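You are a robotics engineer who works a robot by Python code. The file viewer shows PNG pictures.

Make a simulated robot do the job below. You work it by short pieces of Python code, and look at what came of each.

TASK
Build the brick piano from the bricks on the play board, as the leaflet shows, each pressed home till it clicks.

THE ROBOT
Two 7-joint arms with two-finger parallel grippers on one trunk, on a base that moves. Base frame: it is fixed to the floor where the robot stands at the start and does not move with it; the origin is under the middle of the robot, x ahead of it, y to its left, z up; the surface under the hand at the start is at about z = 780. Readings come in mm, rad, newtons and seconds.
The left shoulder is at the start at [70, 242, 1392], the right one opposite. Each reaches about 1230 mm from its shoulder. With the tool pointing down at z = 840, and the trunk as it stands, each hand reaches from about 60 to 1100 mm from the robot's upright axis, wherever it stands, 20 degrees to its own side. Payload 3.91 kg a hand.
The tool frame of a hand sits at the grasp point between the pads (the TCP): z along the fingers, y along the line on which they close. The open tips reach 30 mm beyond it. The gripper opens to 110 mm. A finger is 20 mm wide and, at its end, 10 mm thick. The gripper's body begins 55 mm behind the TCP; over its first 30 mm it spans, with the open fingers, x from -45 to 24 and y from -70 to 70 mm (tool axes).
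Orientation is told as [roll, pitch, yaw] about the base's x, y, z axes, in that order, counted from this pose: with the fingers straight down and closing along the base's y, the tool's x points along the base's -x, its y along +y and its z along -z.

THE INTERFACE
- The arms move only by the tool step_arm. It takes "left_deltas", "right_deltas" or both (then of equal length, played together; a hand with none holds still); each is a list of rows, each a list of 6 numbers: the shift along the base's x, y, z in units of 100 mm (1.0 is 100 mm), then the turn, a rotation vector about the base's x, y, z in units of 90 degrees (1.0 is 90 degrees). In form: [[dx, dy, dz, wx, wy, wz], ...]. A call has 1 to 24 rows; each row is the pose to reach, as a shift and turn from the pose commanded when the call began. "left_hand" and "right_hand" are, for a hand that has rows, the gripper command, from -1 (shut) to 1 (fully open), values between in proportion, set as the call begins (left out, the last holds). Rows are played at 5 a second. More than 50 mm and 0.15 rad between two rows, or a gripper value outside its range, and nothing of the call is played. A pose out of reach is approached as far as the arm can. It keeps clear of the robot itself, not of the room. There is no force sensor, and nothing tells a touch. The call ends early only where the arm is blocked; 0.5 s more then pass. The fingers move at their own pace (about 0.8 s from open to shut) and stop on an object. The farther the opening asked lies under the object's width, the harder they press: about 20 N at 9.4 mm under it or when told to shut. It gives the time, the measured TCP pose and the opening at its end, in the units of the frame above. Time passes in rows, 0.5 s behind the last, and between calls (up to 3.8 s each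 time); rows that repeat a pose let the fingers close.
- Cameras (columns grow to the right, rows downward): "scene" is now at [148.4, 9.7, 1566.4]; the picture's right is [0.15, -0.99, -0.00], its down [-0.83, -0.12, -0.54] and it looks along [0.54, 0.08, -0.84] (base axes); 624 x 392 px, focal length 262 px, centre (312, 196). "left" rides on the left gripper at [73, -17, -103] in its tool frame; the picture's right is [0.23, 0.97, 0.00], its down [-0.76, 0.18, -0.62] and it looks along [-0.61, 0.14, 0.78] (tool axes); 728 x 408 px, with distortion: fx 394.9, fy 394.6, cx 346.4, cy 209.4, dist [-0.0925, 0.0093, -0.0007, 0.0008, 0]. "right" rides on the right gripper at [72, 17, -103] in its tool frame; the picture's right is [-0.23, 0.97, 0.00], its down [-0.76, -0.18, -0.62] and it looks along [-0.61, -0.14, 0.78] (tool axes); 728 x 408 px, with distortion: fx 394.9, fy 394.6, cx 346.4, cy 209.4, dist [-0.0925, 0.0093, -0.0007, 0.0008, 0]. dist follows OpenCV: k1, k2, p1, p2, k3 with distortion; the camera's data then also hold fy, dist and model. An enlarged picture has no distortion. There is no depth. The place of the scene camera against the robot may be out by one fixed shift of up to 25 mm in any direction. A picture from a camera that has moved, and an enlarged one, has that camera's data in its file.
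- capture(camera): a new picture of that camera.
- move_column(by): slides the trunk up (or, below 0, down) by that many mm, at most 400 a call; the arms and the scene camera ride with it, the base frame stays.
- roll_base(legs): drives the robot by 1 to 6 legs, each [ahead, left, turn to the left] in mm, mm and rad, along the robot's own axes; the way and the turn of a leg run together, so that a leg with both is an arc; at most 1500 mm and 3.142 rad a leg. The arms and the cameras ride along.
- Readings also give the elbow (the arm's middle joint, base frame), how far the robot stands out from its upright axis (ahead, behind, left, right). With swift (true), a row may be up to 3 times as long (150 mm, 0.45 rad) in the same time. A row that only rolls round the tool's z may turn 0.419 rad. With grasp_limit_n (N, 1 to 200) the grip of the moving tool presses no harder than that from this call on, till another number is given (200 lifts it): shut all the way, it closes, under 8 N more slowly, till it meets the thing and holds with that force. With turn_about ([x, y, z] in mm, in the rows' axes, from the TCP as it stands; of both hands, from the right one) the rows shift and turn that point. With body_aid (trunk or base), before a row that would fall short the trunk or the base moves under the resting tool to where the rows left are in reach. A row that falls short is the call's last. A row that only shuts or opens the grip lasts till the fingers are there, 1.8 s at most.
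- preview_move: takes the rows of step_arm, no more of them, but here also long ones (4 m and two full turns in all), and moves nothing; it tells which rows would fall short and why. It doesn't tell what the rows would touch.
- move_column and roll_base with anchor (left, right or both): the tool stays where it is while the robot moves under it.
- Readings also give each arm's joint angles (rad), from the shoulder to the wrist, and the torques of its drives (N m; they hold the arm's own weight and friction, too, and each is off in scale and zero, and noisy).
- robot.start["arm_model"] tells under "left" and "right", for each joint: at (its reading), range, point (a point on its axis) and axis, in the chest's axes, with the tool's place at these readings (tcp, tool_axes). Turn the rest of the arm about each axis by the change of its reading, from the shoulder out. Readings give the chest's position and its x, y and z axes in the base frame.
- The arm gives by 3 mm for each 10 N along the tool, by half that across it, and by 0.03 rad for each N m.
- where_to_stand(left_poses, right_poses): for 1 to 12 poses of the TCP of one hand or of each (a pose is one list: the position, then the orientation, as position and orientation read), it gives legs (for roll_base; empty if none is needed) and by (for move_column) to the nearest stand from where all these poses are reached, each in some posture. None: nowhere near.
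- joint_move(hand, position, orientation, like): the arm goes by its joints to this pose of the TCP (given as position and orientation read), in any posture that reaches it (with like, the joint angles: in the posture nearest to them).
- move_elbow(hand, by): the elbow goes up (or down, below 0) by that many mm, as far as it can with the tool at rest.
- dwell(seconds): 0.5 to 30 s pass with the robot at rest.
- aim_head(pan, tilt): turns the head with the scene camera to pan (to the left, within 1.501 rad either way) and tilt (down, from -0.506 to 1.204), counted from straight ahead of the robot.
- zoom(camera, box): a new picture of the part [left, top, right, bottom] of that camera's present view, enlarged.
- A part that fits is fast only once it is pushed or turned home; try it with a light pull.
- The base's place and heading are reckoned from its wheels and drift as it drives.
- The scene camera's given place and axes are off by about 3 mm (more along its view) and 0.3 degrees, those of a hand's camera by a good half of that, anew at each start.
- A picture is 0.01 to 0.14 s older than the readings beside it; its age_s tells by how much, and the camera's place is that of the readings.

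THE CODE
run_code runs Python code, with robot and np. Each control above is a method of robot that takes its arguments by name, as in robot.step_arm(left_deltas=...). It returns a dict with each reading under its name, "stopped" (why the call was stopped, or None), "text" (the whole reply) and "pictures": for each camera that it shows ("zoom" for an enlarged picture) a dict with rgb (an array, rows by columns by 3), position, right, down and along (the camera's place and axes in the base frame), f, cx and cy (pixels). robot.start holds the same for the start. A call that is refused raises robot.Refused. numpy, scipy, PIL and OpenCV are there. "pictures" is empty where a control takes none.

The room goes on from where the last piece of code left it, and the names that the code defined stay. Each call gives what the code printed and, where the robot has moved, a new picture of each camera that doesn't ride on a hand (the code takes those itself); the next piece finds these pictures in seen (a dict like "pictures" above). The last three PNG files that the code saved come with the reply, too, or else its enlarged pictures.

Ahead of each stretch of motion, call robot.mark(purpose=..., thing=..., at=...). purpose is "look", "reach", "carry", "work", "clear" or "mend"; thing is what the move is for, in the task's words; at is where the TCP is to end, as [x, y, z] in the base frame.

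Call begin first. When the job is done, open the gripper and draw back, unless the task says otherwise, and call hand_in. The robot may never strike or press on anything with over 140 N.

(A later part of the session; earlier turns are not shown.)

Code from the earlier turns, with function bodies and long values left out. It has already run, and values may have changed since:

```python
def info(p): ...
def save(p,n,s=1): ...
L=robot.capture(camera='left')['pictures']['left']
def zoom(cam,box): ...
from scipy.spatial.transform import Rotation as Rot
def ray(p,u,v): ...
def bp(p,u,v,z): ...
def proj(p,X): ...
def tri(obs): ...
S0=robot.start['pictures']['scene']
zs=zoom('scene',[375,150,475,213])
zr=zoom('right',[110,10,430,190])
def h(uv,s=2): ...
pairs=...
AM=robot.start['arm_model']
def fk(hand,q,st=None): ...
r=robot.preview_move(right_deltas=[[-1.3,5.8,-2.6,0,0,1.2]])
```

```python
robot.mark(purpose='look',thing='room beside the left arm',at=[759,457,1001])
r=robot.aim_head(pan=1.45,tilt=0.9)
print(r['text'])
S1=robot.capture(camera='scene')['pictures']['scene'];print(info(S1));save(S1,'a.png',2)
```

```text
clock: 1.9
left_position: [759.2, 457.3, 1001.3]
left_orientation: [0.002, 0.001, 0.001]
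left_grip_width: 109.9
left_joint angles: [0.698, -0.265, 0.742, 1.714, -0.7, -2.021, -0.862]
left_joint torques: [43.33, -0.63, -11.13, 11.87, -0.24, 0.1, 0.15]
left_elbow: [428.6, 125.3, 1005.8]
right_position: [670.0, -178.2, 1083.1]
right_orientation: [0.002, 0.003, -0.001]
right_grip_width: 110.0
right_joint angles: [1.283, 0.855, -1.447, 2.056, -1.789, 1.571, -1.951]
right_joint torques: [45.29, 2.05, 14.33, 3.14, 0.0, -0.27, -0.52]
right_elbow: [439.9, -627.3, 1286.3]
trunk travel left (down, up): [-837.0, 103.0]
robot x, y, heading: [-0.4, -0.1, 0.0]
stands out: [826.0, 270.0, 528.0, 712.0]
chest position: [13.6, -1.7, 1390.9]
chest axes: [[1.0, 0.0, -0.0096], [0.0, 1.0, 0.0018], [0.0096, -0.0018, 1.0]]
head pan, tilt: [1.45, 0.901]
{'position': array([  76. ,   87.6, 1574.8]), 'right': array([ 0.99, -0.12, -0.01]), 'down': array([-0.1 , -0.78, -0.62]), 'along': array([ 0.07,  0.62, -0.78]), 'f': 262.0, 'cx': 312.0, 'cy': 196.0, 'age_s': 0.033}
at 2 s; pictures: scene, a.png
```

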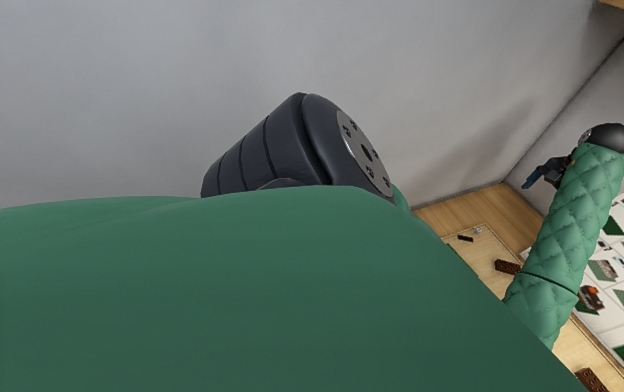

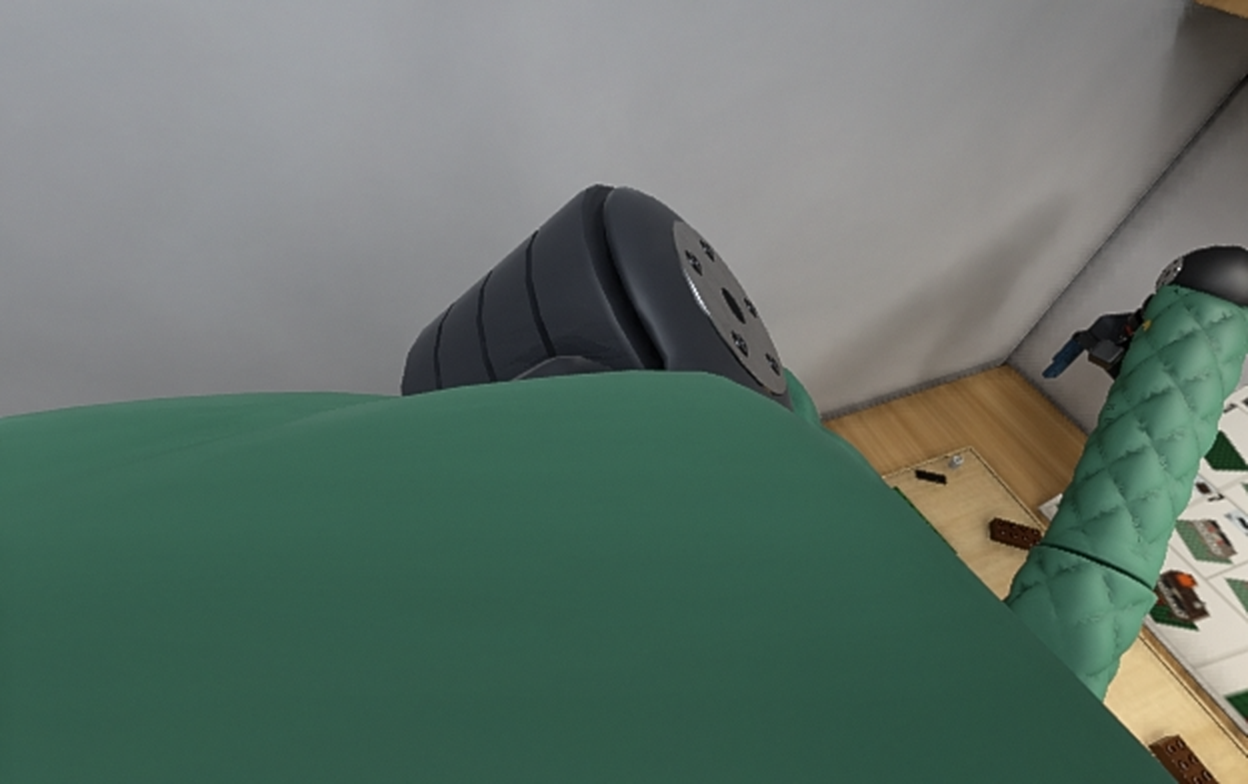

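```python
from scipy.optimize import least_squares
R0=np.diag([-1.,1,-1])
def rpy2R(o): return Rot.from_euler('xyz',o).as_matrix()@R0
def R2rpy(M): return Rot.from_matrix(M@R0.T).as_euler('xyz')
OFF=np.array([10,-3.5,-7.5])
def ik(hand,p,M,q0,elb=None,st=None,w=0.02):
    rg=np.array(AM[hand]['range'])
    def f(q):
        P,Rm,pts=fk(hand,q,st)
        e=[(P+OFF-p),300*Rot.from_matrix(Rm@M.T).as_rotvec()]
        e.append(w*(pts[3]-elb) if elb is not None else 2*(q-q0))
        return np.concatenate(e)
    s=least_squares(f,np.clip(q0,rg[:,0]+.02,rg[:,1]-.02),bounds=(rg[:,0]+.01,rg[:,1]-.01))
    return s.x,np.linalg.norm(s.fun[:6])
def wallL(p): return (583+0.225*(p[...,0]-404)-p[...,1])*0.976
def tableF(p): return ((404+(583-p[...,1])*0.16+0)-p[...,0])
qL=np.array(robot.start['left_joint angles'])
for P,o in [([290,370,880],[0,0,0.2]),([330,360,1000],[0,-0.6,0.2]),([300,350,950],[0,-0.3,0.2]),([280,340,900],[0,0,0.2])]:
    q,e=ik('left',np.array(P),rpy2R(o),np.array([-0.4,0.1,0.1,2.2,-0.1,-1.8,-0.1]),np.array([-150,270,900]))
    print(P,o,q,e)
    for t in np.linspace(0,1,9):
        p,Rm,pts=fk('left',qL+(q-qL)*t);p=p+OFF
        print('  ',p.round(),'z',Rm[:,2],'elb',pts[3].round(),'wr',pts[5].round(),'wall',wallL(np.array([p,pts[3],pts[5]])).round())
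```

```text
[290, 370, 880] [0, 0, 0.2] [-0.54  0.    0.36  2.5   0.2  -1.99 -0.03] 0.02048103277953237
   [ 760.  458. 1001.] z [ 0.01 -0.   -1.  ] elb [ 431.  126. 1004.] wr [ 748.  461. 1198.] wall [200. 452. 194.]
   [702. 473. 957.] z [ 0.02  0.03 -1.  ] elb [370. 143. 951.] wr [ 689.  470. 1154.] wall [173. 422. 173.]
   [644. 480. 923.] z [ 0.02  0.07 -1.  ] elb [300. 159. 908.] wr [ 629.  471. 1120.] wall [153. 391. 159.]
   [585. 480. 899.] z [ 0.03  0.09 -1.  ] elb [225. 176. 876.] wr [ 569.  466. 1095.] wall [140. 358. 151.]
   [527. 472. 882.] z [ 0.04  0.11 -0.99] elb [145. 193. 857.] wr [ 509.  455. 1078.] wall [135. 324. 148.]
   [468. 456. 871.] z [ 0.04  0.11 -0.99] elb [ 62. 209. 851.] wr [ 450.  439. 1068.] wall [138. 290. 151.]
   [410. 434. 868.] z [ 0.04  0.09 -0.99] elb [-21. 226. 857.] wr [ 392.  420. 1064.] wall [147. 255. 157.]
   [351. 404. 870.] z [ 0.03  0.06 -1.  ] elb [-101.  243.  877.] wr [ 335.  397. 1067.] wall [163. 221. 166.]
   [290. 370. 880.] z [-0. -0. -1.] elb [-178.  259.  910.] wr [ 280.  373. 1078.] wall [183. 188. 177.]
[330, 360, 1000] [0, -0.6, 0.2] [-0.54 -0.03  0.46  2.5   0.38 -1.41 -0.12] 109.98507414675711
   [ 760.  458. 1001.] z [ 0.01 -0.   -1.  ] elb [ 431.  126. 1004.] wr [ 748.  461. 1198.] wall [200. 452. 194.]
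   [711. 481. 954.] z [ 0.08  0.06 -1.  ] elb [369. 141. 951.] wr [ 687.  472. 1151.] wall [167. 424. 170.]
   [661. 497. 920.] z [ 0.15  0.13 -0.98] elb [300. 156. 908.] wr [ 624.  477. 1114.] wall [140. 394. 152.]
   [612. 505. 898.] z [ 0.22  0.18 -0.96] elb [224. 170. 877.] wr [ 560.  475. 1088.] wall [121. 363. 139.]
   [563. 504. 886.] z [ 0.3   0.21 -0.93] elb [144. 185. 858.] wr [ 497.  468. 1071.] wall [112. 331. 132.]
   [517. 493. 883.] z [ 0.37  0.21 -0.9 ] elb [ 61. 200. 851.] wr [ 436.  456. 1063.] wall [113. 298. 130.]
   [471. 472. 888.] z [ 0.45  0.18 -0.88] elb [-22. 215. 858.] wr [ 376.  441. 1062.] wall [124. 266. 133.]
   [427. 441. 899.] z [ 0.51  0.12 -0.85] elb [-102.  230.  878.] wr [ 320.  421. 1068.] wall [144. 233. 139.]
   [382. 402. 917.] z [ 0.56  0.03 -0.83] elb [-179.  245.  910.] wr [ 265.  400. 1081.] wall [172. 202. 148.]
[300, 350, 950] [0, -0.3, 0.2] [-0.51 -0.    0.38  2.5   0.25 -1.78 -0.03] 78.71475830114244
   [ 760.  458. 1001.] z [ 0.01 -0.   -1.  ] elb [ 431.  126. 1004.] wr [ 748.  461. 1198.] wall [200. 452. 194.]
   [707. 476. 959.] z [ 0.04  0.05 -1.  ] elb [371. 142. 952.] wr [ 690.  470. 1156.] wall [171. 423. 173.]
   [654. 486. 927.] z [ 0.07  0.09 -0.99] elb [303. 159. 910.] wr [ 630.  472. 1123.] wall [149. 392. 158.]
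   [601. 489. 904.] z [ 0.11  0.13 -0.99] elb [229. 175. 878.] wr [ 570.  467. 1099.] wall [135. 360. 149.]
   [549. 482. 889.] z [ 0.15  0.15 -0.98] elb [151. 191. 858.] wr [ 511.  457. 1083.] wall [130. 327. 146.]
   [497. 468. 881.] z [ 0.18  0.15 -0.97] elb [ 70. 208. 851.] wr [ 453.  442. 1073.] wall [133. 293. 148.]
   [446. 444. 879.] z [ 0.21  0.13 -0.97] elb [-11. 224. 856.] wr [ 396.  423. 1070.] wall [145. 259. 154.]
   [394. 413. 882.] z [ 0.23  0.08 -0.97] elb [-90. 241. 874.] wr [ 340.  401. 1074.] wall [164. 226. 163.]
   [341. 375. 892.] z [ 0.24  0.01 -0.97] elb [-166.  257.  904.] wr [ 286.  378. 1084.] wall [189. 193. 174.]
[280, 340, 900] [0, 0, 0.2] [-0.56  0.12  0.25  2.5   0.27 -2.    0.15] 27.41558714920367
   [ 760.  458. 1001.] z [ 0.01 -0.   -1.  ] elb [ 431.  126. 1004.] wr [ 748.  461. 1198.] wall [200. 452. 194.]
   [704. 477. 962.] z [ 0.02  0.05 -1.  ] elb [370. 150. 949.] wr [ 690.  472. 1159.] wall [169. 415. 171.]
   [649. 486. 932.] z [ 0.03  0.09 -1.  ] elb [299. 174. 905.] wr [ 632.  473. 1129.] wall [148. 377. 158.]
   [594. 486. 910.] z [ 0.05  0.12 -0.99] elb [222. 197. 873.] wr [ 575.  466. 1106.] wall [137. 336. 152.]
   [538. 475. 894.] z [ 0.05  0.14 -0.99] elb [140. 221. 855.] wr [ 518.  452. 1089.] wall [135. 295. 153.]
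   [482. 454. 882.] z [ 0.06  0.14 -0.99] elb [ 56. 245. 850.] wr [ 462.  432. 1077.] wall [143. 253. 160.]
   [423. 425. 875.] z [ 0.05  0.11 -0.99] elb [-27. 269. 859.] wr [ 405.  408. 1071.] wall [159. 212. 171.]
   [361. 388. 874.] z [ 0.02  0.06 -1.  ] elb [-108.  293.  882.] wr [ 347.  381. 1071.] wall [180. 171. 185.]
   [294. 347. 880.] z [-0.03 -0.02 -1.  ] elb [-184.  316.  918.] wr [ 290.  353. 1077.] wall [206. 131. 199.]
at 2 s; pictures: none, as the robot has not moved
```

```python
P=[295,350,885];o=[0,0,0.2]
q,e=ik('left',np.array(P),rpy2R(o),np.array([-0.4,0.1,0.1,2.2,-0.1,-1.8,-0.1]),np.array([-150,265,900]))
print(q,e)
for t in np.linspace(0,1,9):
    p,Rm,pts=fk('left',qL+(q-qL)*t);p=p+OFF
    print('  ',p.round(),'elb',pts[3].round(),'wall',wallL(np.array([p,pts[3],pts[5]])).round())
P=[305,355,875]
q,e=ik('left',np.array(P),rpy2R(o),q,np.array([-150,265,900]))
print(q,e)
for t in np.linspace(0,1,9):
    p,Rm,pts=fk('left',qL+(q-qL)*t);p=p+OFF
    print('  ',p.round(),'elb',pts[3].round(),'wall',wallL(np.array([p,pts[3],pts[5]])).round())
robot.mark(purpose='look',thing='play board and bricks',at=P)
robot.aim_head(pan=0.2,tilt=0.95)
try:
    r=robot.joint_move(hand='left',position=P,orientation=o,like=[float(x) for x in q])
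    print(r['text'])
except robot.Refused as ex: print('refused',ex)
```

```text
[-0.53  0.03  0.3   2.5   0.19 -2.    0.03] 6.207106158169201
   [ 760.  458. 1001.] elb [ 431.  126. 1004.] wall [200. 452. 194.]
   [704. 472. 960.] elb [370. 144. 951.] wall [174. 421. 175.]
   [648. 478. 929.] elb [302. 162. 908.] wall [156. 389. 163.]
   [592. 476. 905.] elb [227. 180. 876.] wall [146. 355. 158.]
   [536. 466. 888.] elb [147. 197. 857.] wall [144. 320. 159.]
   [479. 447. 877.] elb [ 65. 215. 850.] wall [149. 284. 164.]
   [421. 421. 872.] elb [-17. 233. 857.] wall [162. 249. 173.]
   [361. 389. 872.] elb [-97. 251. 876.] wall [180. 214. 184.]
   [298. 352. 880.] elb [-173.  269.  908.] wall [203. 180. 197.]
[-0.52  0.01  0.31  2.49  0.17 -1.99  0.  ] 0.011007586863459153
   [ 760.  458. 1001.] elb [ 431.  126. 1004.] wall [200. 452. 194.]
   [705. 471. 960.] elb [371. 143. 952.] wall [175. 422. 176.]
   [650. 477. 928.] elb [303. 159. 909.] wall [158. 391. 165.]
   [594. 475. 903.] elb [229. 176. 878.] wall [148. 359. 159.]
   [539. 464. 886.] elb [151. 193. 858.] wall [145. 325. 160.]
   [482. 447. 874.] elb [ 70. 210. 851.] wall [150. 291. 165.]
   [425. 422. 868.] elb [-11. 227. 856.] wall [162. 257. 173.]
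   [366. 391. 868.] elb [-90. 243. 874.] wall [179. 223. 183.]
   [305. 355. 875.] elb [-166.  260.  904.] wall [201. 190. 195.]
clock: 9.6
left_position: [305.4, 355.4, 874.5]
left_orientation: [0.0, -0.002, 0.196]
left_grip_width: 109.9
left_joint angles: [-0.527, 0.065, 0.276, 2.473, 0.209, -1.96, 0.068]
left_joint torques: [-4.14, 5.33, 2.0, 16.34, -0.17, -0.1, 0.0]
left_elbow: [-169.5, 288.5, 905.7]
right_position: [669.9, -178.1, 1083.2]
right_orientation: [0.002, 0.003, -0.001]
right_grip_width: 110.0
right_joint angles: [1.281, 0.85, -1.449, 2.042, -1.785, 1.569, -1.962]
right_joint torques: [45.1, 3.27, 14.51, 3.44, 0.11, -0.05, -0.31]
right_elbow: [441.8, -624.3, 1289.0]
trunk travel left (down, up): [-837.0, 103.0]
robot x, y, heading: [-0.4, -0.1, 0.0]
stands out: [725.0, 270.0, 426.0, 709.0]
chest position: [7.4, -2.3, 1390.1]
chest axes: [[1.0, 0.0, -0.0049], [0.0, 1.0, 0.0012], [0.0049, -0.0012, 1.0]]
head pan, tilt: [0.199, 0.951]
at 10 s; pictures: scene
```

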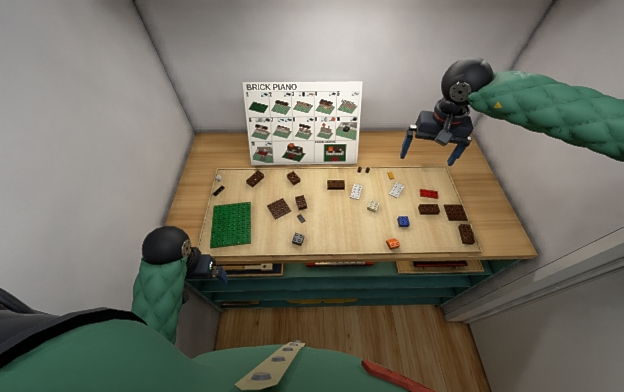

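```python
zA=zoom('scene',[200,160,320,255]);save(zA,'a.png',2)
z=zoom('scene',[244,112,296,166]);save(z,'b.png',2)
L=robot.capture(camera='left')['pictures']['left'];save(L,'c.png',1.5)
```

```text
at 10 s; pictures: a.png, b.png, c.png
```

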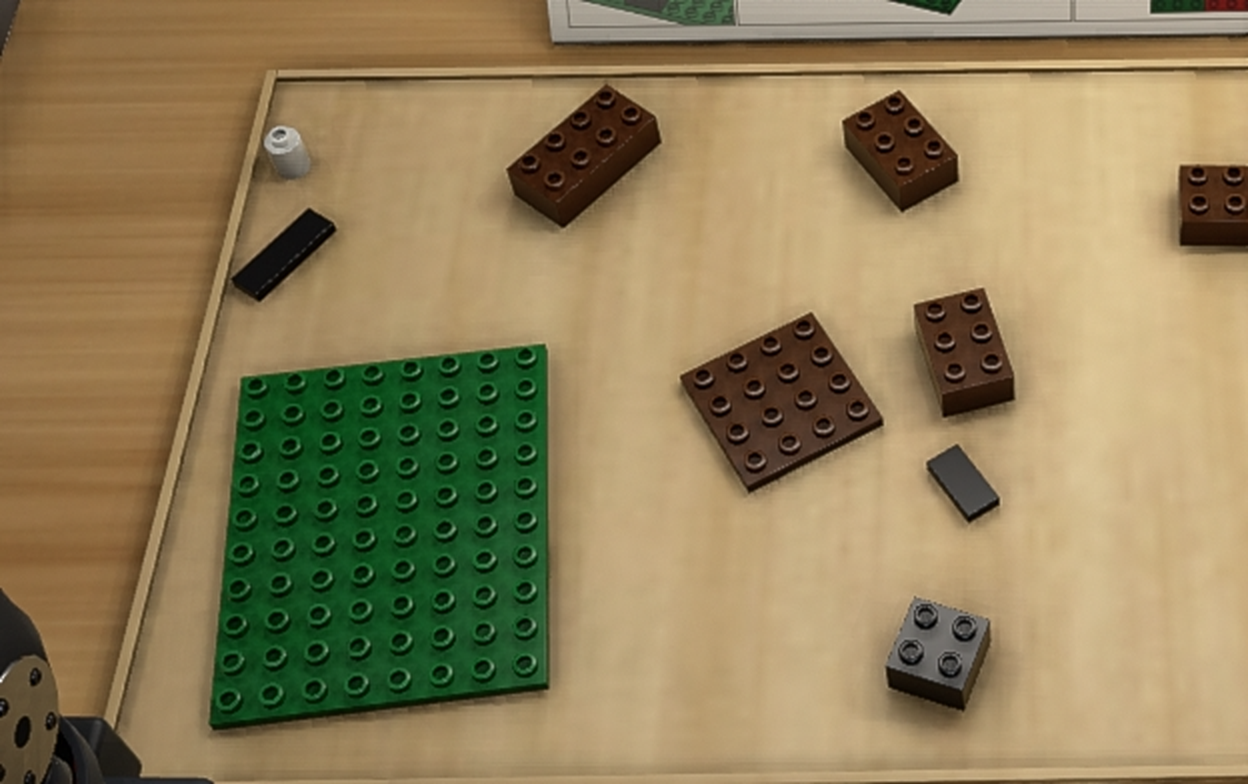

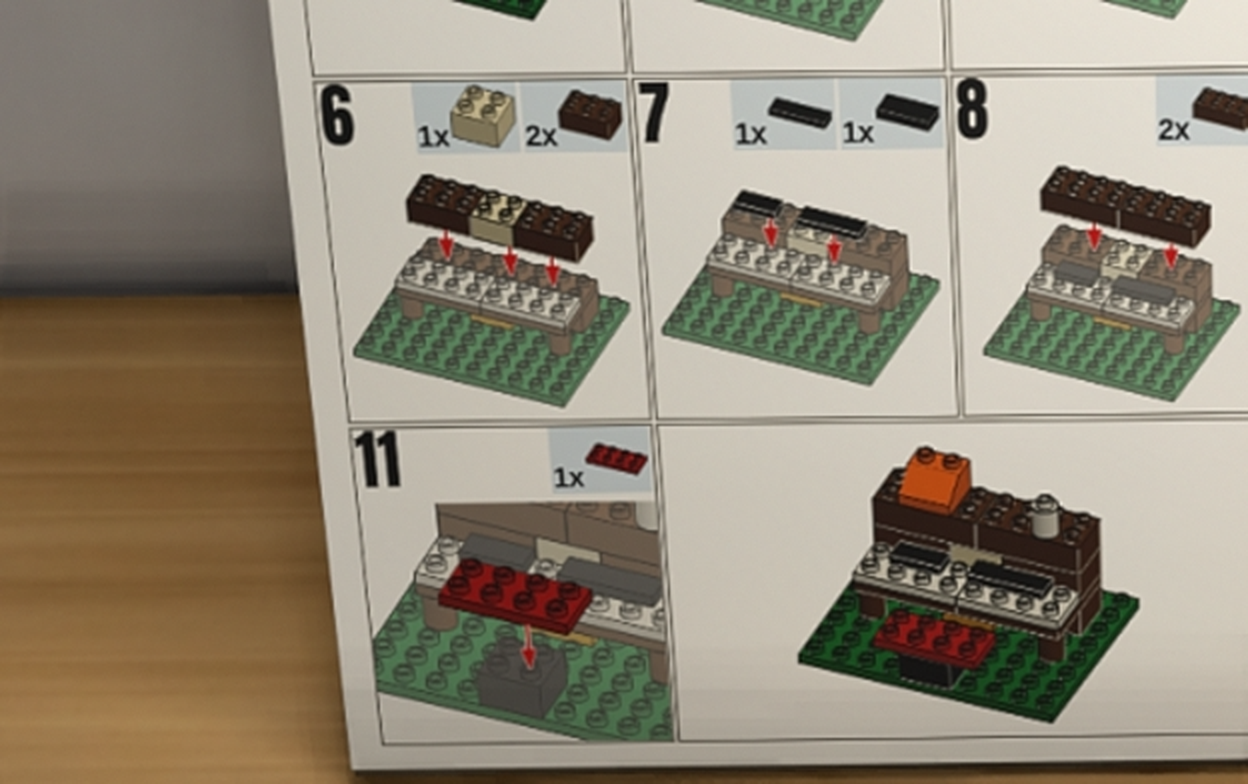

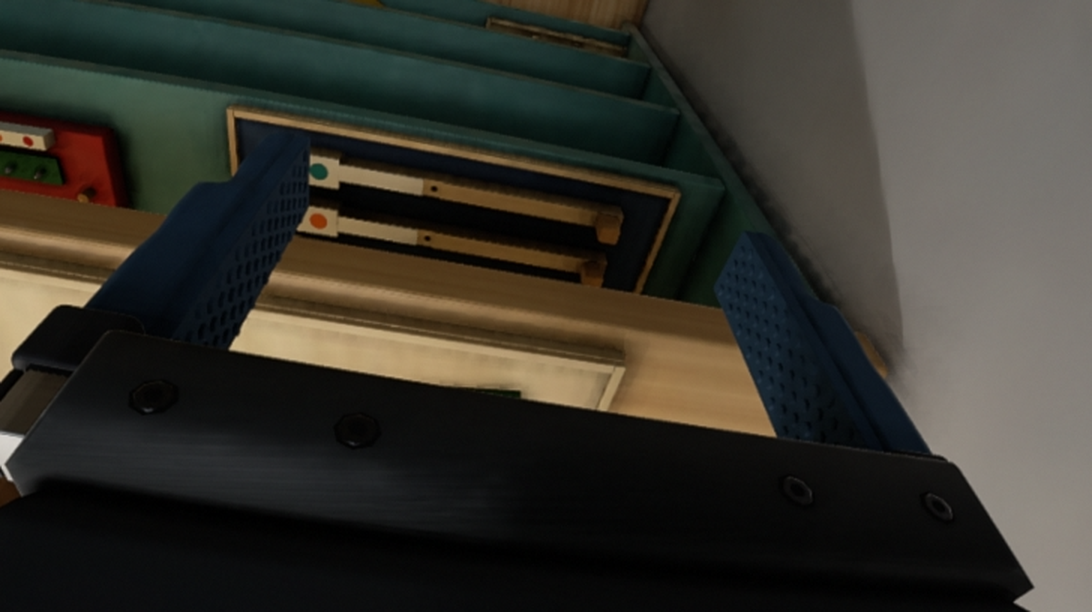

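```python
S=robot.capture(camera='scene')['pictures']['scene']
z3=zoom('scene',[290,96,322,116]);save(z3,'a.png',2)
z4=zoom('scene',[311,96,343,116]);save(z4,'b.png',2)
zB=zoom('scene',[320,160,480,260]);save(zB,'c.png',2)
```

```text
at 10 s; pictures: a.png, b.png, c.png
```

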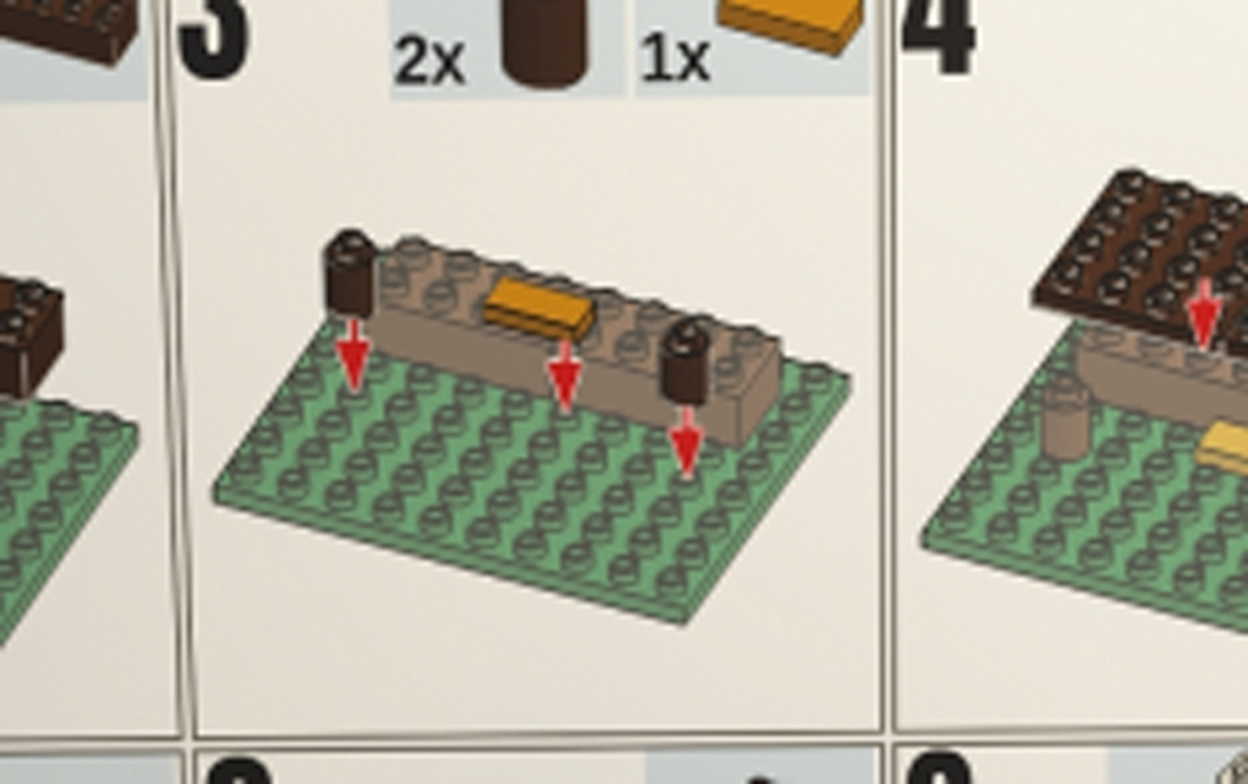

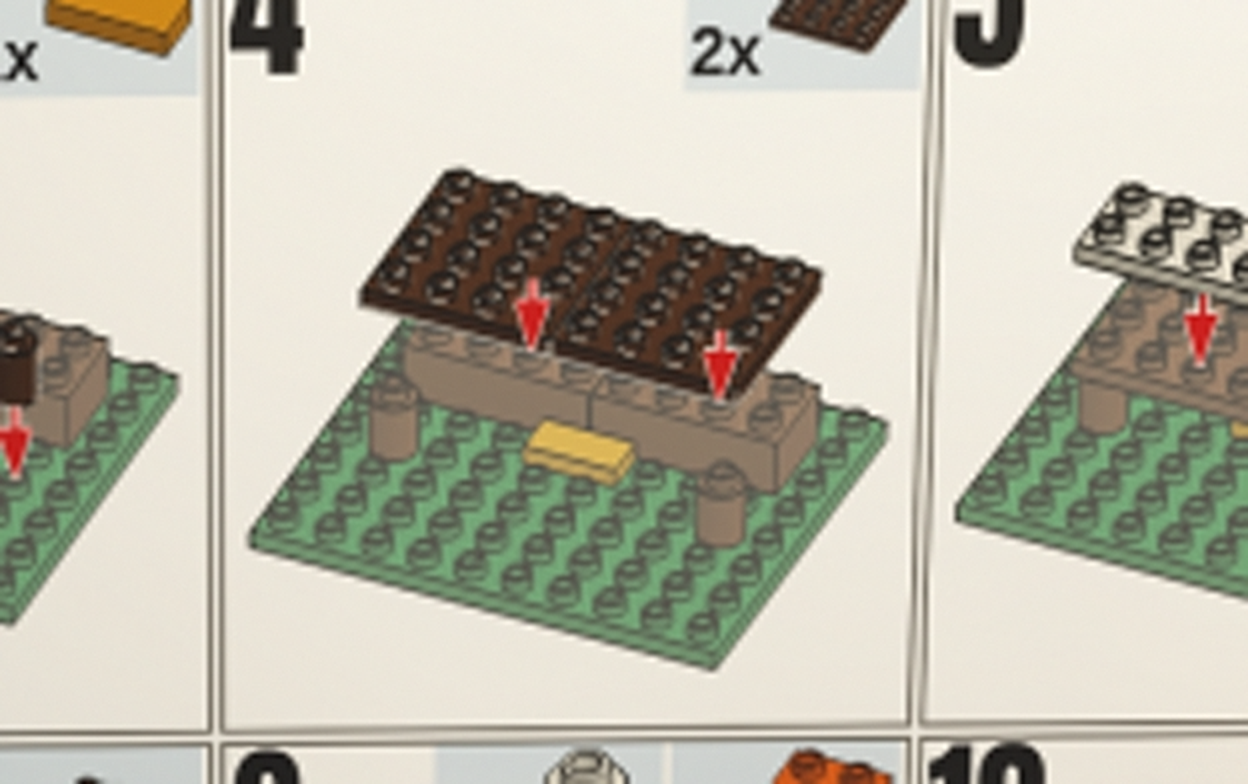

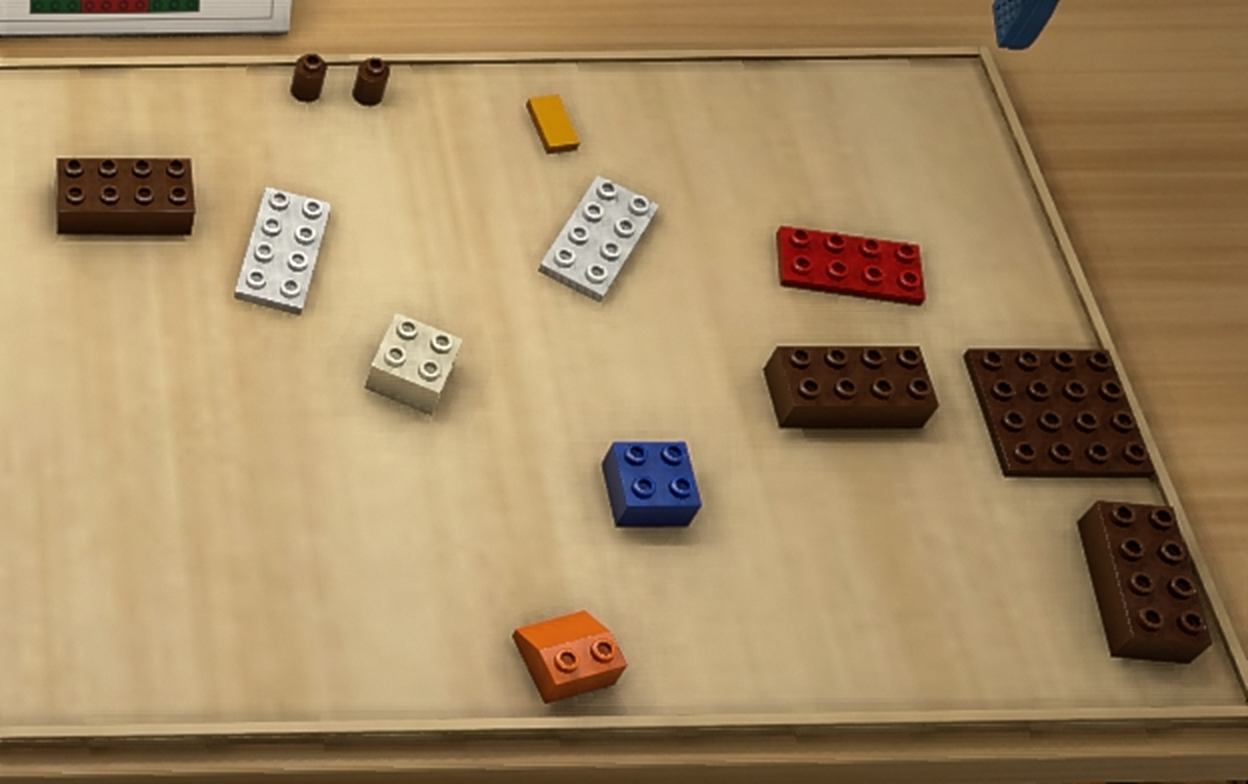

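```python
ZB=789.
def cen(cam,pts,hh):
    P=np.array([bp(cam,*h(p),ZB+hh) for p in pts]);return P
def rect(cam,a,b,c,d,hh):
    # a->b along long axis, c->d parallel
    P=cen(cam,[a,b,c,d],hh);v=(P[1]-P[0])+(P[3]-P[2])
    return [*P.mean(0)[:2],np.degrees(np.arctan2(v[1],v[0])),np.linalg.norm(v)/2]
BR=19.2+3.4;PL=6.4+3.4
parts=dict(
 base=rect(zA,(228,698),(255,385),(524,663),(526,356),PL),
 b24a=rect(zA,(529,163),(605,96),(554,179),(631,114),BR),
 b23a=rect(zA,(904,163),(865,118),(933,148),(894,103),BR),
 b23b=rect(zA,(954,371),(935,311),(991,361),(971,301),BR),
 p44a=rect(zA,(755,460),(703,377),(857,408),(803,327),PL),
 k22=rect(zA,(910,650),(925,615),(950,663),(965,627),BR),
 t12=rect(zA,(969,515),(927,462),(998,498),(957,445),6.4),
 t13=rect(zA,(233,280),(311,209),(258,294),(335,224),6.4),
 b24b=rect(zB,(176,168),(73,167),(178,194),(75,194),BR),
 w24a=rect(zB,(255,278),(279,199),(290,287),(312,208),PL),
 w24b=rect(zB,(565,257),(607,189),(596,272),(639,204),PL),
 tan=rect(zB,(395,354),(407,329),(430,368),(441,342),BR),
 y12=rect(zB,(547,148),(527,98),(578,144),(558,95),6.4),
 red=rect(zB,(908,252),(799,237),(909,279),(801,264),PL),
 b24c=rect(zB,(909,356),(799,357),(918,386),(808,387),BR),
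 p44b=rect(zB,(1025,451),(991,359),(1134,451),(1098,358),PL),
 b24d=rect(zB,(1151,618),(1122,514),(1191,621),(1161,517),BR),
 blue=rect(zB,(643,486),(635,454),(682,486),(673,453),BR))
for k,(c,uv) in dict(r1=(zB,(311,61)),r2=(zB,(375,64)),rw=(zA,(281,133))).items(): parts[k]=[*bp(c,*h(uv),ZB+BR)[:2],0,0]
P=cen(zB,[(603,649),(566,659)],BR);print('slope studs',P, cen(zB,[(514,632),(585,611)],3))
for k,v in parts.items(): print(k,np.round(v,1))
print(cen(zA,[(276,78),(118,725)],0),cen(zB,[(978,58),(1240,700)],0))
def wallR(p): return (p[...,1]-(-788+0.18*(p[...,0]-164)))*0.984
def swivel_family(p,yaw,dz=0):
    st=dict(robot.start);st['chest position']=np.array(st['chest position'])+[0,0,dz]
    sh=np.array([70,-242,1392+dz]);w=np.array(p)+[0,0,190];ax=(w-sh);D=np.linalg.norm(ax);ax/=D
    out=np.cross(ax,[0,0,1]);out/=np.linalg.norm(out);dn=np.cross(ax,out)
    a=(542**2-500.6**2+D*D)/(2*D);rad=np.sqrt(max(542**2-a*a,1))
    for s in (20,40,60,80):
        e=sh+a*ax+rad*(np.cos(np.radians(s))*dn+np.sin(np.radians(s))*out)
        q,er=ik('right',np.array(p),rpy2R([0,0,np.radians(yaw)]),np.array([1.,.5,-1.2,1.6,-1.5,1.4,-1.95+np.radians(yaw)*-1*0]),e,st)
        el=fk('right',q,st)[2][3]
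        print('  ',s,q,round(er,1),el.round(),'wall',wallR(el).round(),'miss',np.linalg.norm(el-e).round())
for p,y,dz in [([620,-400,830],12,0),([540,400,830],17,0),([540,400,900],107,0),([710,490,830],60,-150),([700,340,830],0,0)]:
    print(p,y,dz);swivel_family(p,y,dz)
```

```text
slope studs [[ 544.25 -175.17  811.6 ]
 [ 536.87 -160.67  811.6 ]] [[ 555.14 -143.76  792.  ]
 [ 570.71 -172.47  792.  ]]
base [515.7 370.8  19.3 145.4]
b24a [713.2 351.4 -26.2  48.8]
b23a [744.4 210.3  46.8  32.5]
b23b [641.4 157.2  27.8  32.1]
p44a [606.3 229.2  43.1  48.5]
k22 [501.4 135.3  -8.   16. ]
t12 [581.7 144.2  46.5  31. ]
t13 [636.9 466.6 -22.8  47.2]
b24b [743.8  48.5 101.   48.5]
w24a [732.2 -29.1  -6.9  48.4]
w24b [ 768.8 -174.9  -23.1   48.4]
tan [675.8 -92.7 -15.7  15.2]
y12 [ 834.7 -150.9   19.3   31.9]
red [ 775.4 -290.1   91.2   49. ]
b24c [ 701.6 -283.5  102.    48.5]
p44b [ 711.  -375.7   11.7   48.1]
b24d [ 626.9 -398.4    6.3   48.1]
blue [ 633.5 -197.1   12.8   15.9]
r1 [835.8 -30.    0.    0. ]
r2 [840. -61.   0.   0.]
rw [689.1 485.6   0.    0. ]
[[736.78 515.52 789.  ]
 [413.29 442.42 789.  ]] [[ 924.81 -362.31  789.  ]
 [ 584.44 -435.91  789.  ]]
[620, -400, 830] 12 0
Traceback (most recent call last):
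  File "code14", line 45, in <module>
    print(p,y,dz);swivel_family(p,y,dz)
                  ~~~~~~~~~~~~~^^^^^^^^
  File "code14", line 36, in swivel_family
    sh=np.array([70,-242,1392+dz]);w=np.array(p)+[0,0,190];ax=(w-sh);D=np.linalg.norm(ax);ax/=D
                                                                                          ^^^^^
numpy._core._exceptions._UFuncOutputCastingError: Cannot cast ufunc 'divide' output from dtype('float64') to dtype('int64') with casting rule 'same_kind'
at 10 s; pictures: none, as the robot has not moved
```

```python
def elbow_for(p,s,dz=0):
    sh=np.array([70.,-242,1392+dz]);w=np.array(p,float)+[-10,3,198];ax=(w-sh);D=np.linalg.norm(ax);ax/=D
    out=np.cross(ax,[0,0,1]);out/=np.linalg.norm(out);dn=np.cross(ax,out)
    a=(542**2-500.6**2+D*D)/(2*D);rad=np.sqrt(max(542**2-a*a,1))
    return sh+a*ax+rad*(np.cos(np.radians(s))*dn+np.sin(np.radians(s))*out)
def swivel_family(p,yaw,dz=0):
    st=dict(robot.start);st['chest position']=np.array(st['chest position'])+[0,0,dz]
    for s in (20,40,60,80):
        e=elbow_for(p,s,dz)
        q,er=ik('right',np.array(p,float),rpy2R([0,0,np.radians(yaw)]),np.array([1.,.5,-1.2,1.6,-1.5,1.4,-1.95+np.radians(yaw)]),e,st)
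        el=fk('right',q,st)[2][3]
        print('  ',s,q,round(er,1),el.round(),'wall',wallR(el).round(),'miss',np.linalg.norm(el-e).round())
for p,y,dz in [([620,-400,830],12,0),([745,48,830],102,0),([520,400,830],19,0),([520,400,900],109,0),([689,486,830],60,-150),([713,351,830],-26,0)]:
    print(p,y,dz);swivel_family(p,y,dz)
```

```text
[620, -400, 830] 12 0
   20 [ 0.07  0.62 -0.21  1.89 -2.5   1.79 -2.99] 0.1 [ 139. -549.  951.] wall 239.0 miss 164.0
   40 [ 0.07  0.62 -0.21  1.89 -2.5   1.78 -2.99] 0.0 [ 139. -549.  951.] wall 239.0 miss 27.0
   60 [ 0.17  0.83 -0.45  1.89 -2.33  1.63 -2.81] 0.0 [ 167. -629. 1025.] wall 156.0 miss 0.0
   80 [ 0.45  1.04 -0.9   1.89 -2.15  1.4  -2.63] 0.0 [ 222. -694. 1134.] wall 82.0 miss 0.0
[745, 48, 830] 102 0
   20 [ 0.47  0.04 -0.65  1.5  -2.82  1.85  2.03] 0.0 [ 344. -243.  924.] wall 504.0 miss 1.0
   40 [ 0.64  0.21 -0.93  1.5  -2.52  1.74  2.26] 0.0 [ 407. -323.  974.] wall 415.0 miss 0.0
   60 [ 0.85  0.31 -1.25  1.5  -2.26  1.57  2.44] 0.0 [ 472. -374. 1052.] wall 353.0 miss 1.0
   80 [ 1.08  0.35 -1.59  1.5  -2.02  1.36  2.57] 0.0 [ 531. -390. 1147.] wall 327.0 miss 1.0
[520, 400, 830] 19 0
   20 [ 0.48 -0.29 -1.13  1.34 -2.82  1.8  -2.27] 0.0 [320. -53. 949.] wall 695.0 miss 1.0
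   40 [ 0.69 -0.23 -1.36  1.34 -2.51  1.7  -2.07] 0.0 [405. -85. 995.] wall 649.0 miss 1.0
   60 [ 0.9  -0.21 -1.59  1.34 -2.24  1.54 -1.91] 0.0 [ 478.  -95. 1066.] wall 627.0 miss 1.0
   80 [ 1.11 -0.24 -1.83  1.34 -1.99  1.35 -1.79] 0.0 [ 530.  -81. 1153.] wall 631.0 miss 1.0
[520, 400, 900] 109 0
   20 [ 0.52 -0.31 -1.1   1.43 -2.79  1.92  2.46] 0.0 [334. -45. 961.] wall 701.0 miss 1.0
   40 [ 0.73 -0.23 -1.32  1.43 -2.47  1.8   2.68] 0.0 [ 422.  -82. 1012.] wall 649.0 miss 1.0
   60 [ 0.95 -0.2  -1.54  1.43 -2.19  1.63  2.84] 0.0 [ 496.  -97. 1090.] wall 621.0 miss 1.0
   80 [ 1.18 -0.22 -1.77  1.43 -1.94  1.42  2.96] 0.0 [ 547.  -88. 1185.] wall 621.0 miss 1.0
[689, 486, 830] 60 -150
   20 [ 1.23 -0.39 -1.56  0.94 -1.91  1.47 -2.85] 12.9 [ 528.   -1. 1078.] wall 710.0 miss 179.0
   40 [ 1.23 -0.39 -1.57  0.94 -1.91  1.47 -2.85] 12.9 [ 528.   -1. 1079.] wall 710.0 miss 118.0
   60 [ 1.23 -0.39 -1.57  0.94 -1.91  1.47 -2.85] 12.9 [ 528.   -1. 1080.] wall 710.0 miss 55.0
   80 [ 1.23 -0.39 -1.57  0.94 -1.9   1.47 -2.84] 12.9 [ 528.   -1. 1080.] wall 710.0 miss 28.0
[713, 351, 830] -26 0
   20 [ 0.66 -0.33 -0.89  1.03 -2.82  1.68 -1.75] 0.0 [ 396.  -40. 1008.] wall 695.0 miss 1.0
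   40 [ 0.8  -0.24 -1.16  1.03 -2.51  1.6  -1.6 ] 0.0 [ 452.  -79. 1044.] wall 647.0 miss 1.0
   60 [ 0.97 -0.2  -1.43  1.03 -2.21  1.47 -1.47] 0.0 [ 503.  -99. 1098.] wall 618.0 miss 1.0
   80 [ 1.13 -0.2  -1.71  1.03 -1.92  1.32 -1.39] 0.0 [ 542.  -99. 1165.] wall 611.0 miss 1.0
at 10 s; pictures: none, as the robot has not moved
```

```python
class St: pass
A=St(); A.p=np.array([670.,-178.1,1083.2]); A.yaw=0.; A.tilt=np.zeros(2); A.last=None; A.log=[]
def Rcmd(yaw,tilt): return Rot.from_rotvec([tilt[0],tilt[1],0])*Rot.from_euler('z',yaw,degrees=True)
def gval(w): return float(np.clip(2*w/110-1,-1,1))
def send(poses,w=None,show=True,**kw):
    # poses: list of (p,yaw,tilt)
    r=None
    for i in range(0,len(poses),24):
        ch=poses[i:i+24];Rc=Rcmd(A.yaw,A.tilt)
        rows=[[*((p-A.p)/100),*((Rcmd(y,t)*Rc.inv()).as_rotvec()/(np.pi/2))] for p,y,t in ch]
        rows=[[float(x) for x in rw] for rw in rows]
        args=dict(right_deltas=rows,**kw)
        if w is not None and i==0: args['right_hand']=gval(w)
        r=robot.step_arm(**args)
        A.p,A.yaw,A.tilt=np.array(ch[-1][0]),ch[-1][1],np.array(ch[-1][2]);A.last=r
        A.log.append((r['clock'],A.p.copy(),A.yaw,np.array(r['right_position']),np.array(r['right_orientation']),r['right_grip_width'],np.array(r['right_joint torques'])))
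        if r['stopped'] or 'short' in r['text']:
            print('!!!!',r['text']);raise RuntimeError('stopped')
    if show: rep()
    return r
def rep():
    r=A.last;o=np.array(r['right_orientation'])
    print('t%.1f cmd'%r['clock'],A.p,round(A.yaw,2),'meas-cmd',np.array(r['right_position'])-A.p,'ori',np.degrees(o),'w',r['right_grip_width'],'elb',np.round(r['right_elbow']),'q',np.array(r['right_joint angles']))
def plan(wps,yaw=None,tilt=None,vmax=44.,acc=16.,rad=35.,rot=(0.,1.)):
    P=[A.p.copy()]+[np.array(w,float) for w in wps]
    pts=[P[0]]
    for i in range(1,len(P)-1):
        a,b,c=P[i-1],P[i],P[i+1];la,lc=np.linalg.norm(b-a),np.linalg.norm(c-b)
        if la<1e-6 or lc<1e-6: continue
        s=b+(a-b)/la*min(rad,la*.5);e=b+(c-b)/lc*min(rad,lc*.5)
        for t in np.linspace(0,1,12): pts.append((1-t)**2*s+2*t*(1-t)*b+t*t*e)
    pts.append(P[-1]);pts=np.array(pts)
    d=np.r_[0,np.cumsum(np.linalg.norm(np.diff(pts,axis=0),axis=1)+1e-9)];Lt=d[-1]
    yaw=A.yaw if yaw is None else yaw;tilt=A.tilt if tilt is None else np.array(tilt,float)
    for n in range(1,200):
        k=np.arange(n);v=np.minimum(np.minimum(k+.7,n-k-.45)*acc,vmax)
        if v.sum()<Lt and n<199: continue
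        s=np.cumsum(v)/v.sum()
        u=np.clip((s-rot[0])/(rot[1]-rot[0]),0,1)
        if np.max(np.diff(np.r_[0,u]))*abs(yaw-A.yaw)>8.3: continue
        break
    return [(np.array([np.interp(si*Lt,d,pts[:,j]) for j in range(3)]),A.yaw+(yaw-A.yaw)*ui,A.tilt+(tilt-A.tilt)*ui) for si,ui in zip(s,u)]
def go(wps,yaw=None,w=None,tilt=None,show=True,kw={},**k):
    ps=plan(wps,yaw,tilt,**k);return send(ps,w,show,**kw)
def prev(wps,yaw=None,**k):
    ps=plan(wps,yaw,**k);Rc=Rcmd(A.yaw,A.tilt);n=len(ps)
    if n>24: ps=[ps[int(round(i))] for i in np.linspace(0,n-1,24)]
    rows=[[float(x) for x in [*((p-A.p)/100),*((Rcmd(y,t)*Rc.inv()).as_rotvec()/(np.pi/2))]] for p,y,t in ps]
    print(n,'rows',robot.preview_move(right_deltas=rows)['text'])
def hand():
    return robot.capture(camera='right')['pictures']['right']
tgt=[744,48.5,ZB+30+45]
prev([[735,20,930],tgt],-79)
robot.mark(purpose='reach',thing='brown 2x4 brick',at=[744,48,827])
go([[735,20,930],tgt],-79,w=52)
H=hand();save(H,'a.png',1.5);print(info(H))
```

```text
12 rows every row is in reach
t13.0 cmd [744.   48.5 864. ] -79.0 meas-cmd [-1.5  1.   2.5] ori [ -0.23  -0.23 -79.01] w 51.8 elb [ 517. -397. 1123.] q [ 1.03  0.35 -1.45  1.54 -2.08  1.48 -0.59]
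{'position': array([746.7, 125. , 969.8]), 'right': array([ 1.  , -0.04, -0.  ]), 'down': array([-0.03, -0.78,  0.63]), 'along': array([-0.02, -0.63, -0.78]), 'f': 394.9, 'cx': 346.4, 'cy': 209.4, 'fy': 394.6, 'dist': array([-0.09,  0.01, -0.  ,  0.  ,  0.  ]), 'model': 'radial', 'age_s': 0.023}
at 13 s; pictures: scene, a.png
```

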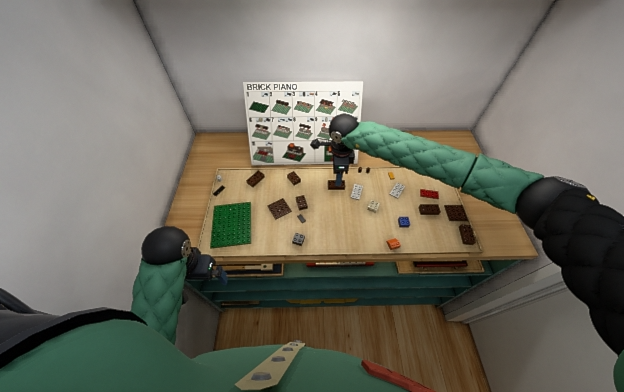

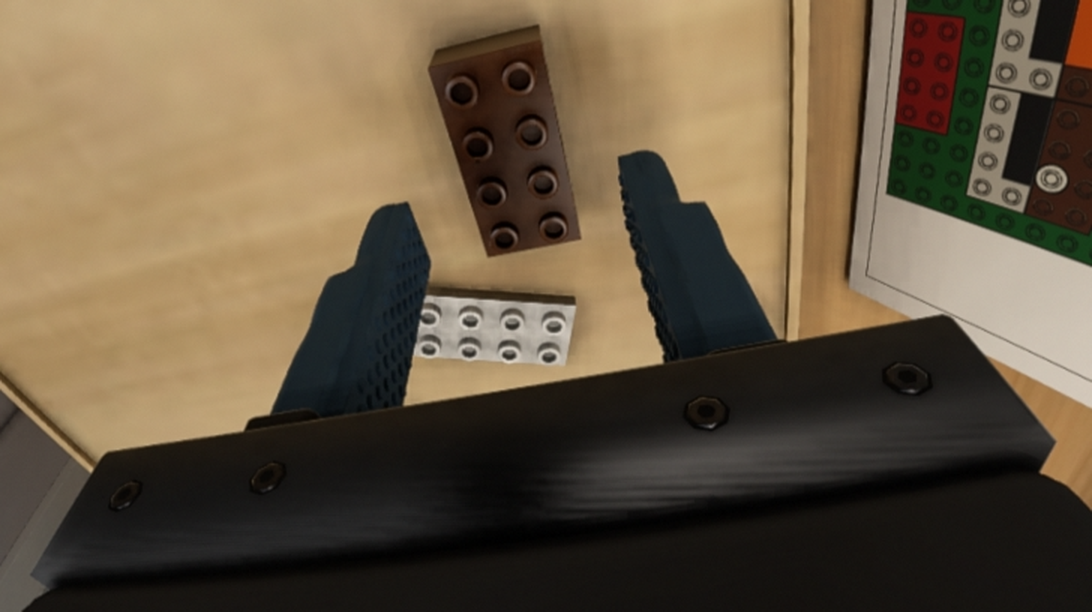

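```python
r=robot.capture(camera='right');print(r['text'])
H=r['pictures']['right'];print(info(H))
Z=zoom('right',[200,5,500,175]);save(Z,'a.png',2);print(info(Z))
Z2=zoom('right',[225,110,345,180]);save(Z2,'b.png',2)
Z3=zoom('right',[380,85,500,155]);save(Z3,'c.png',2)
```

```text
taken
{'position': array([746.7, 125. , 969.8]), 'right': array([ 1.  , -0.04, -0.  ]), 'down': array([-0.03, -0.78,  0.63]), 'along': array([-0.02, -0.63, -0.78]), 'f': 394.9, 'cx': 346.4, 'cy': 209.4, 'fy': 394.6, 'dist': array([-0.09,  0.01, -0.  ,  0.  ,  0.  ]), 'model': 'radial', 'age_s': 0.023}
{'position': array([746.7, 125. , 969.8]), 'right': array([ 1.  , -0.04, -0.  ]), 'down': array([-0.03, -0.78,  0.63]), 'along': array([-0.02, -0.63, -0.78]), 'f': 905.3, 'cx': 355.7, 'cy': 487.5, 'age_s': 0.023}
at 13 s; pictures: a.png, b.png, c.png
```

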